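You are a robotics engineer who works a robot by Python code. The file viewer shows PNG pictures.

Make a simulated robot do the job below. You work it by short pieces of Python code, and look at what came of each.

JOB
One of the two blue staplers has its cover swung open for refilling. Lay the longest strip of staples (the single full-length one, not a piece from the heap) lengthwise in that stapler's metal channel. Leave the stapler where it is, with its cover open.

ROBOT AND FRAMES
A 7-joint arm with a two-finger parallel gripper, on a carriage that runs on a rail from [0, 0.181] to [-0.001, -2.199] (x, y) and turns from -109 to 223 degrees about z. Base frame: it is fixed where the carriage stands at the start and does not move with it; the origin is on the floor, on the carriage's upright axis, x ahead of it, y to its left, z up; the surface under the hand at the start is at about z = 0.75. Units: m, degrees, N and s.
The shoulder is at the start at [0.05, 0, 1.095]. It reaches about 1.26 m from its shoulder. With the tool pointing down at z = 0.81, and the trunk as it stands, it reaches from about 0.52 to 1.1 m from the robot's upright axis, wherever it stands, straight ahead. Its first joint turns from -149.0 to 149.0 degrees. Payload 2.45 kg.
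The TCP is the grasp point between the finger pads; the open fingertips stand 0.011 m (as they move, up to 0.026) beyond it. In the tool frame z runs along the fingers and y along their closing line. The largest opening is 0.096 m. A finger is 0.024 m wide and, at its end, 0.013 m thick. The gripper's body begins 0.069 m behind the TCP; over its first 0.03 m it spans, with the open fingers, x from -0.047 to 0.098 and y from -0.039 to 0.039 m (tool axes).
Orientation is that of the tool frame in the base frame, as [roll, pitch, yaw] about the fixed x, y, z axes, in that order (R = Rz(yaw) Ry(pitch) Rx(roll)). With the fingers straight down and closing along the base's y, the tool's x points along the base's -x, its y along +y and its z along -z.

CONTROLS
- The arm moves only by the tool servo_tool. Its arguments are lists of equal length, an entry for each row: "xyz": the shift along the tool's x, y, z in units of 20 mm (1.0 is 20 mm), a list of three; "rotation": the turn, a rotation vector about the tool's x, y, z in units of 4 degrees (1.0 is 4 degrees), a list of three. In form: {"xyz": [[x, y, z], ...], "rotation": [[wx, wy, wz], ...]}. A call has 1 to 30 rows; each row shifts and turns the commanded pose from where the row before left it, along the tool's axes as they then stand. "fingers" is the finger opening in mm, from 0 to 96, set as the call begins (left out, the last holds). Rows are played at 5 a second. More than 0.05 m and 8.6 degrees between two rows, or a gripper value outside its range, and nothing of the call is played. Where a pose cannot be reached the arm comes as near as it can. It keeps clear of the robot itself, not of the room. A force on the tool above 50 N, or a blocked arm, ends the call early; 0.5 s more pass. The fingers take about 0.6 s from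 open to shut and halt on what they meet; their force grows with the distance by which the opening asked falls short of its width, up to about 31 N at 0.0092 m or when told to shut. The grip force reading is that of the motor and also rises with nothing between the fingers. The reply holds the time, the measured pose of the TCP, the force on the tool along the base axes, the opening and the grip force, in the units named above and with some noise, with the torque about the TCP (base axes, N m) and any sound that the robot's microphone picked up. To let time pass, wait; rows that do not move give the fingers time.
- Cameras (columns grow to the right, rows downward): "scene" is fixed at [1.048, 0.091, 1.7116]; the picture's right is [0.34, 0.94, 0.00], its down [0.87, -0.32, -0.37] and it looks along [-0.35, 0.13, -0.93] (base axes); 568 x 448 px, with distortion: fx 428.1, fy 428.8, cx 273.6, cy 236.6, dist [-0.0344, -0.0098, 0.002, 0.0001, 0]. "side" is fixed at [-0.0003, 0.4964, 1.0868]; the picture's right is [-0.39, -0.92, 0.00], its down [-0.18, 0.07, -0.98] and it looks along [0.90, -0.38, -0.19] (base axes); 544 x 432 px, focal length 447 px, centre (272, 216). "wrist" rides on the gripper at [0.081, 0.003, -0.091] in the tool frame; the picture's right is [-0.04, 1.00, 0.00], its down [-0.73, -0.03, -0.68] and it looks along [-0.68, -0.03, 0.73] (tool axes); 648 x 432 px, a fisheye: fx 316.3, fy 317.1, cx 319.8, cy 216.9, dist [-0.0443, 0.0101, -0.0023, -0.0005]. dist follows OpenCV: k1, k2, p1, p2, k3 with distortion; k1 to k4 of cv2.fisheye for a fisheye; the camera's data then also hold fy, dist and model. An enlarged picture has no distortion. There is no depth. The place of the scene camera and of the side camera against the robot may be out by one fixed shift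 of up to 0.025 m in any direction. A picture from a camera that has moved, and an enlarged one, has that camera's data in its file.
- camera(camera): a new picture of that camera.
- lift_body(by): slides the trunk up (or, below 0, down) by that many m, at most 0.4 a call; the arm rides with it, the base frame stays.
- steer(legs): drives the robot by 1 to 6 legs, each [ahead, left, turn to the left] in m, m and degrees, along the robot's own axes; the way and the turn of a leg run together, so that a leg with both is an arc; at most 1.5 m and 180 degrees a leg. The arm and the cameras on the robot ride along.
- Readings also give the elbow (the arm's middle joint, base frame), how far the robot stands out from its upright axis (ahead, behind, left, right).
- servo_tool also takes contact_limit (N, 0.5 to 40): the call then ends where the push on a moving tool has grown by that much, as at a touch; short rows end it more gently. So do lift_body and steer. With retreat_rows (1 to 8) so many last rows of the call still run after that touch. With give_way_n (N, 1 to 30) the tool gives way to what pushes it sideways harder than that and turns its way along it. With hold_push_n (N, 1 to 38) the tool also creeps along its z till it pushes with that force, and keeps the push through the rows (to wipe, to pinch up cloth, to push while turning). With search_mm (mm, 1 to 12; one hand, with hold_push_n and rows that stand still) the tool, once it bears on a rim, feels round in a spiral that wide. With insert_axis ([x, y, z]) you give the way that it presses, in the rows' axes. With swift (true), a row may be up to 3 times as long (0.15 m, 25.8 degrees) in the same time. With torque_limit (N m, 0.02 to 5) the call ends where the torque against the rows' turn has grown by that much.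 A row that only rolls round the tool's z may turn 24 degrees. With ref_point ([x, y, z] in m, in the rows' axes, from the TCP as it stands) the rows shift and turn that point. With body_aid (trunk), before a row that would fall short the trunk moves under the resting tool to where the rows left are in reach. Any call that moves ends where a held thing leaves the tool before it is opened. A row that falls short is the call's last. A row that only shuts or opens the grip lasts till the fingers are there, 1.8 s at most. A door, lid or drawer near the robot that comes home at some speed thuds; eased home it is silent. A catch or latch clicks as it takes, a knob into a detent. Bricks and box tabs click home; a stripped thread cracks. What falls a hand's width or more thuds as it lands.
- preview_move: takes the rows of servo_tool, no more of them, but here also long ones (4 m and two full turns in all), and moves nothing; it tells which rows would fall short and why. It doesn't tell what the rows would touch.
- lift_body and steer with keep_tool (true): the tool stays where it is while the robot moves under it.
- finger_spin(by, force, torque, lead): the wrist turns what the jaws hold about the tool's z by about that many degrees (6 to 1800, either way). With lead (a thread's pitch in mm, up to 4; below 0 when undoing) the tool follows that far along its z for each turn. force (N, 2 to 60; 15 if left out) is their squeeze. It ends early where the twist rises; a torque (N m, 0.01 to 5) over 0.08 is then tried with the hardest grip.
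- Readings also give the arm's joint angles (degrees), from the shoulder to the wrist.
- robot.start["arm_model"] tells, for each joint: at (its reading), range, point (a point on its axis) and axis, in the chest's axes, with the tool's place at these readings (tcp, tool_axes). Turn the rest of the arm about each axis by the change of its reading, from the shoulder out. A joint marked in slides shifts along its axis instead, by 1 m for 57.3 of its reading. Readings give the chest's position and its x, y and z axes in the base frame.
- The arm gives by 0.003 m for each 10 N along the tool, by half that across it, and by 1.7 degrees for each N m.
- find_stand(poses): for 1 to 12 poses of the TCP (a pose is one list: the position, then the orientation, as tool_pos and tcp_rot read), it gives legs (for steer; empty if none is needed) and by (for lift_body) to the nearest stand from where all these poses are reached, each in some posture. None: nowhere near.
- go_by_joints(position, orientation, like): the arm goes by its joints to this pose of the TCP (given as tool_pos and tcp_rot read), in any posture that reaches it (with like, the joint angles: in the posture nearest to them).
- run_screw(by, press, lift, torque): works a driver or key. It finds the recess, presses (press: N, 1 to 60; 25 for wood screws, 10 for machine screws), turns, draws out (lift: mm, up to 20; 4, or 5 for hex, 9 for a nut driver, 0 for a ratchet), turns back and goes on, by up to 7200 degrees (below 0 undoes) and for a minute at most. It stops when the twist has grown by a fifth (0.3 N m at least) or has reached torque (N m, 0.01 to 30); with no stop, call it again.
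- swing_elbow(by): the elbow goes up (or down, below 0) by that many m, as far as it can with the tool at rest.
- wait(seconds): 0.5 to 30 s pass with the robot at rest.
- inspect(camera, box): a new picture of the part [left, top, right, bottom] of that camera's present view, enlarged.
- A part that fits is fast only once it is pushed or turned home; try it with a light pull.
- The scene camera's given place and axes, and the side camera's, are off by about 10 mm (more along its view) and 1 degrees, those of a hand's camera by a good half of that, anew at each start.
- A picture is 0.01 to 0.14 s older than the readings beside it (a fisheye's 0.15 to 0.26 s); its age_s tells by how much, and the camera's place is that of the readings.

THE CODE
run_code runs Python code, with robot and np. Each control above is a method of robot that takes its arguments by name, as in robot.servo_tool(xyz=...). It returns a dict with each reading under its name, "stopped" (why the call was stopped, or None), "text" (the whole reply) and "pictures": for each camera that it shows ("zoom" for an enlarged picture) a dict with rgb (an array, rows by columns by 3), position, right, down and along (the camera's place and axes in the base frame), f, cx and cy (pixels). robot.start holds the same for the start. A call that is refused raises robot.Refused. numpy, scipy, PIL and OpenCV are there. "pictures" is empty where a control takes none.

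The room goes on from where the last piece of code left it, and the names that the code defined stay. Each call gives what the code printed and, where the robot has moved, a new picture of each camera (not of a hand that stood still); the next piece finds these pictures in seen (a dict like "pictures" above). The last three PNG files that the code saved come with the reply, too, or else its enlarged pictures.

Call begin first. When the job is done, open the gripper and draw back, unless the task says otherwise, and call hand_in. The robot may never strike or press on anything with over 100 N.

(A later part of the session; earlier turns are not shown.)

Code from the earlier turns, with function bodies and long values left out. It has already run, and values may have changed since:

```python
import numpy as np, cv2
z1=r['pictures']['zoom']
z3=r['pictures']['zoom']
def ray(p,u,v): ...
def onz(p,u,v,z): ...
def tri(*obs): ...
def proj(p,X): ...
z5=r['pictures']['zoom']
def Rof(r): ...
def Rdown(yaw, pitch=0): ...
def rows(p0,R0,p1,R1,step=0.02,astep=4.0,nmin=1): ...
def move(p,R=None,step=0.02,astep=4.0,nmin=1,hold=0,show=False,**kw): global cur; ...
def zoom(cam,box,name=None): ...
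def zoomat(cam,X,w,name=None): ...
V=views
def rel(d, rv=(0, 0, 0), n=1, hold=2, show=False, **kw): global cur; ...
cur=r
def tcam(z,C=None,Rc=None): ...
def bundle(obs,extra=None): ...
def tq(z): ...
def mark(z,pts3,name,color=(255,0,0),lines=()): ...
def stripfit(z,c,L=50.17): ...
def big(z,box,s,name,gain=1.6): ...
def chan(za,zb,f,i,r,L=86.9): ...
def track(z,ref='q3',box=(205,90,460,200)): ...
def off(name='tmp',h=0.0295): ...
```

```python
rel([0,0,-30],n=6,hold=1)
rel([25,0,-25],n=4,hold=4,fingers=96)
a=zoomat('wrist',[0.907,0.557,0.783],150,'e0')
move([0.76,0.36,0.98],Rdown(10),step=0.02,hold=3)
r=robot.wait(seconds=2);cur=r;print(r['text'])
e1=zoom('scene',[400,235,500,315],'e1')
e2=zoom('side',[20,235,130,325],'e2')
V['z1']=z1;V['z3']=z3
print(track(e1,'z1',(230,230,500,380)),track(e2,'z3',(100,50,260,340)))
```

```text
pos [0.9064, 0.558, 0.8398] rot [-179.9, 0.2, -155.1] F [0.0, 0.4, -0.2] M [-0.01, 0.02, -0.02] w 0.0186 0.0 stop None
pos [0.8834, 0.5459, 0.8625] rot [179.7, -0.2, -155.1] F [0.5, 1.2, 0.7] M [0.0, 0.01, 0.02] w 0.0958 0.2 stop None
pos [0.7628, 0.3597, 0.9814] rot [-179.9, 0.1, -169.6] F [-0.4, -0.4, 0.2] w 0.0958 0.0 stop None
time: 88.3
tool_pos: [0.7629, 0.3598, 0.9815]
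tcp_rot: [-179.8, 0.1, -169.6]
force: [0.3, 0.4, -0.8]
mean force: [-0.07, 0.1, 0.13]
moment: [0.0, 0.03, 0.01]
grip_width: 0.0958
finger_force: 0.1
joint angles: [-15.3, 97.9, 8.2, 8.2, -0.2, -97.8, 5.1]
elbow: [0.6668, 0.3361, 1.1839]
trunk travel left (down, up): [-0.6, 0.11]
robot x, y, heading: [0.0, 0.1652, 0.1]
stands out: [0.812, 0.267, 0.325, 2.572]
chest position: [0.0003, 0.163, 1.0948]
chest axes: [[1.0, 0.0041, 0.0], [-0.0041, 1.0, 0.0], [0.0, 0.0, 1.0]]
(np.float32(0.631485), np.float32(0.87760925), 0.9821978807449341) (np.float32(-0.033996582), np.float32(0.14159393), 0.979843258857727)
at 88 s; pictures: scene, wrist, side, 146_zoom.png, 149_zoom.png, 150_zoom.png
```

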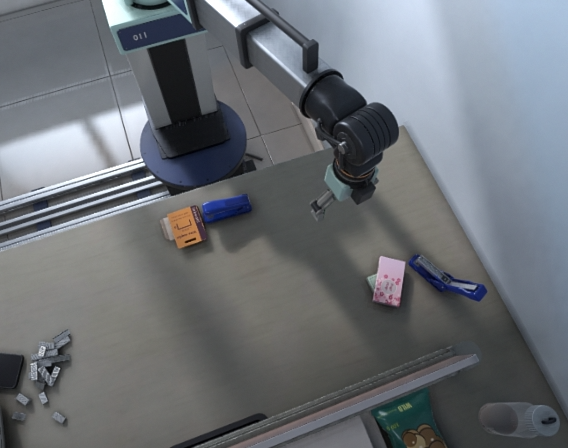

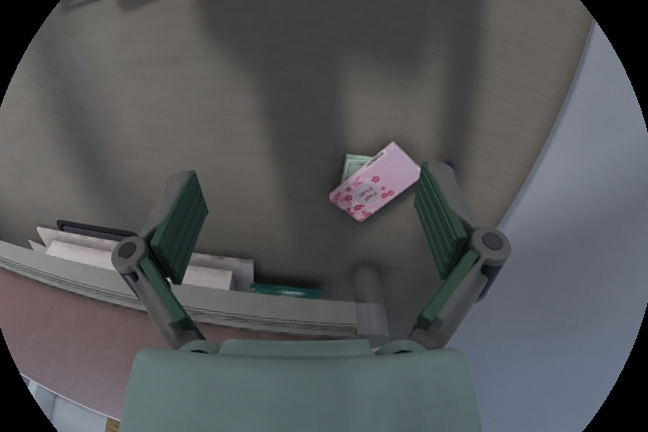

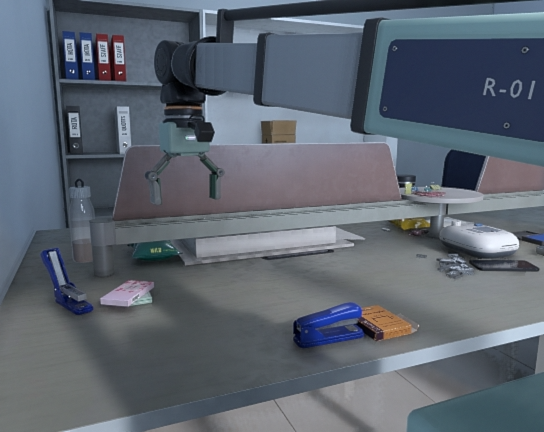

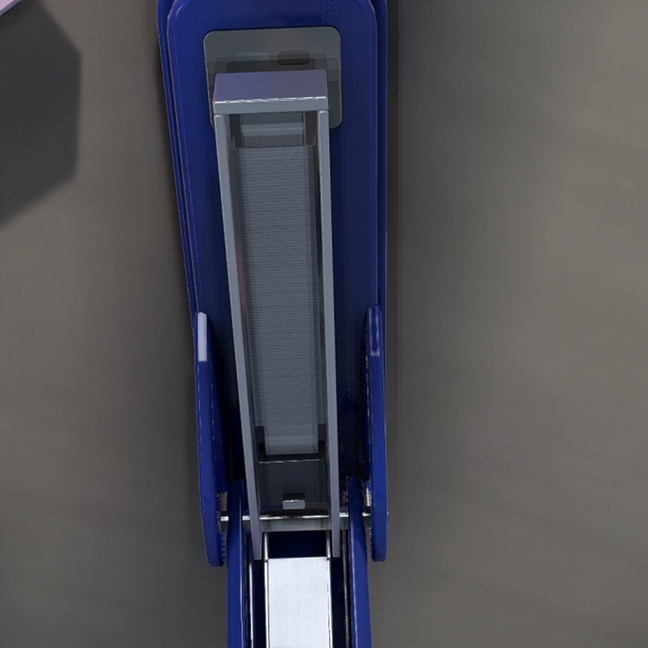

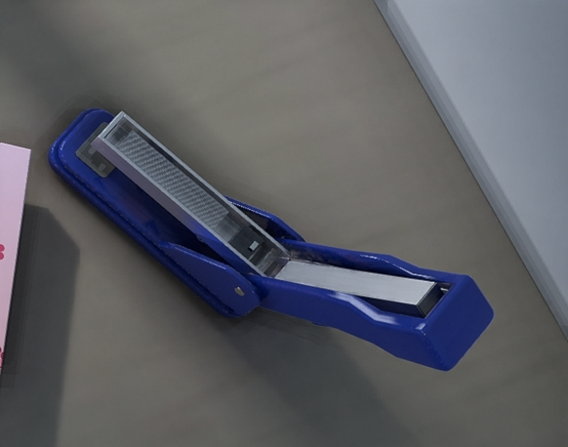

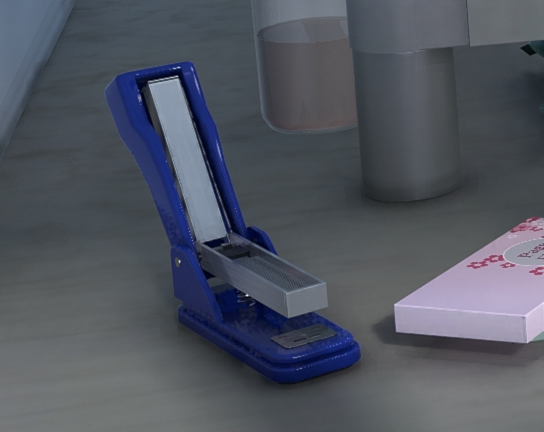

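```python
for a_,b_ in [((218,146),(289,136)),((243,173),(213,242)),((180,175),(219,229)),((229,74),(288,43)),((145,138),(245,118)),((160,160),(220,158))]:
    print(round(np.linalg.norm(onz(z5,*a_,0.76)-onz(z5,*b_,0.76))*1000,1))
h=zoom('scene',[15,325,90,400],'heap')
```

```text
41.7
39.9
42.0
37.4
58.7
35.5
at 88 s; pictures: 152_zoom.png
```

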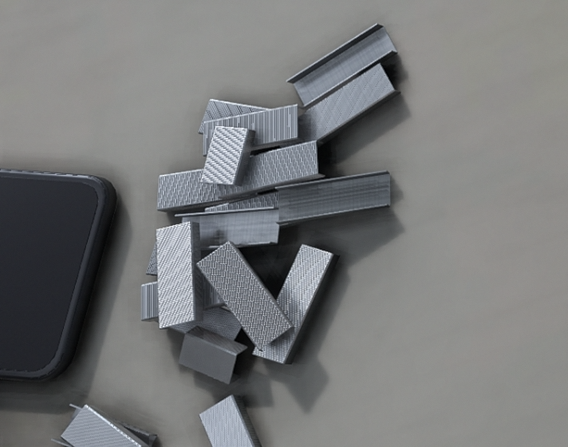

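Request:
hand_in()

```text
Handed in.
```

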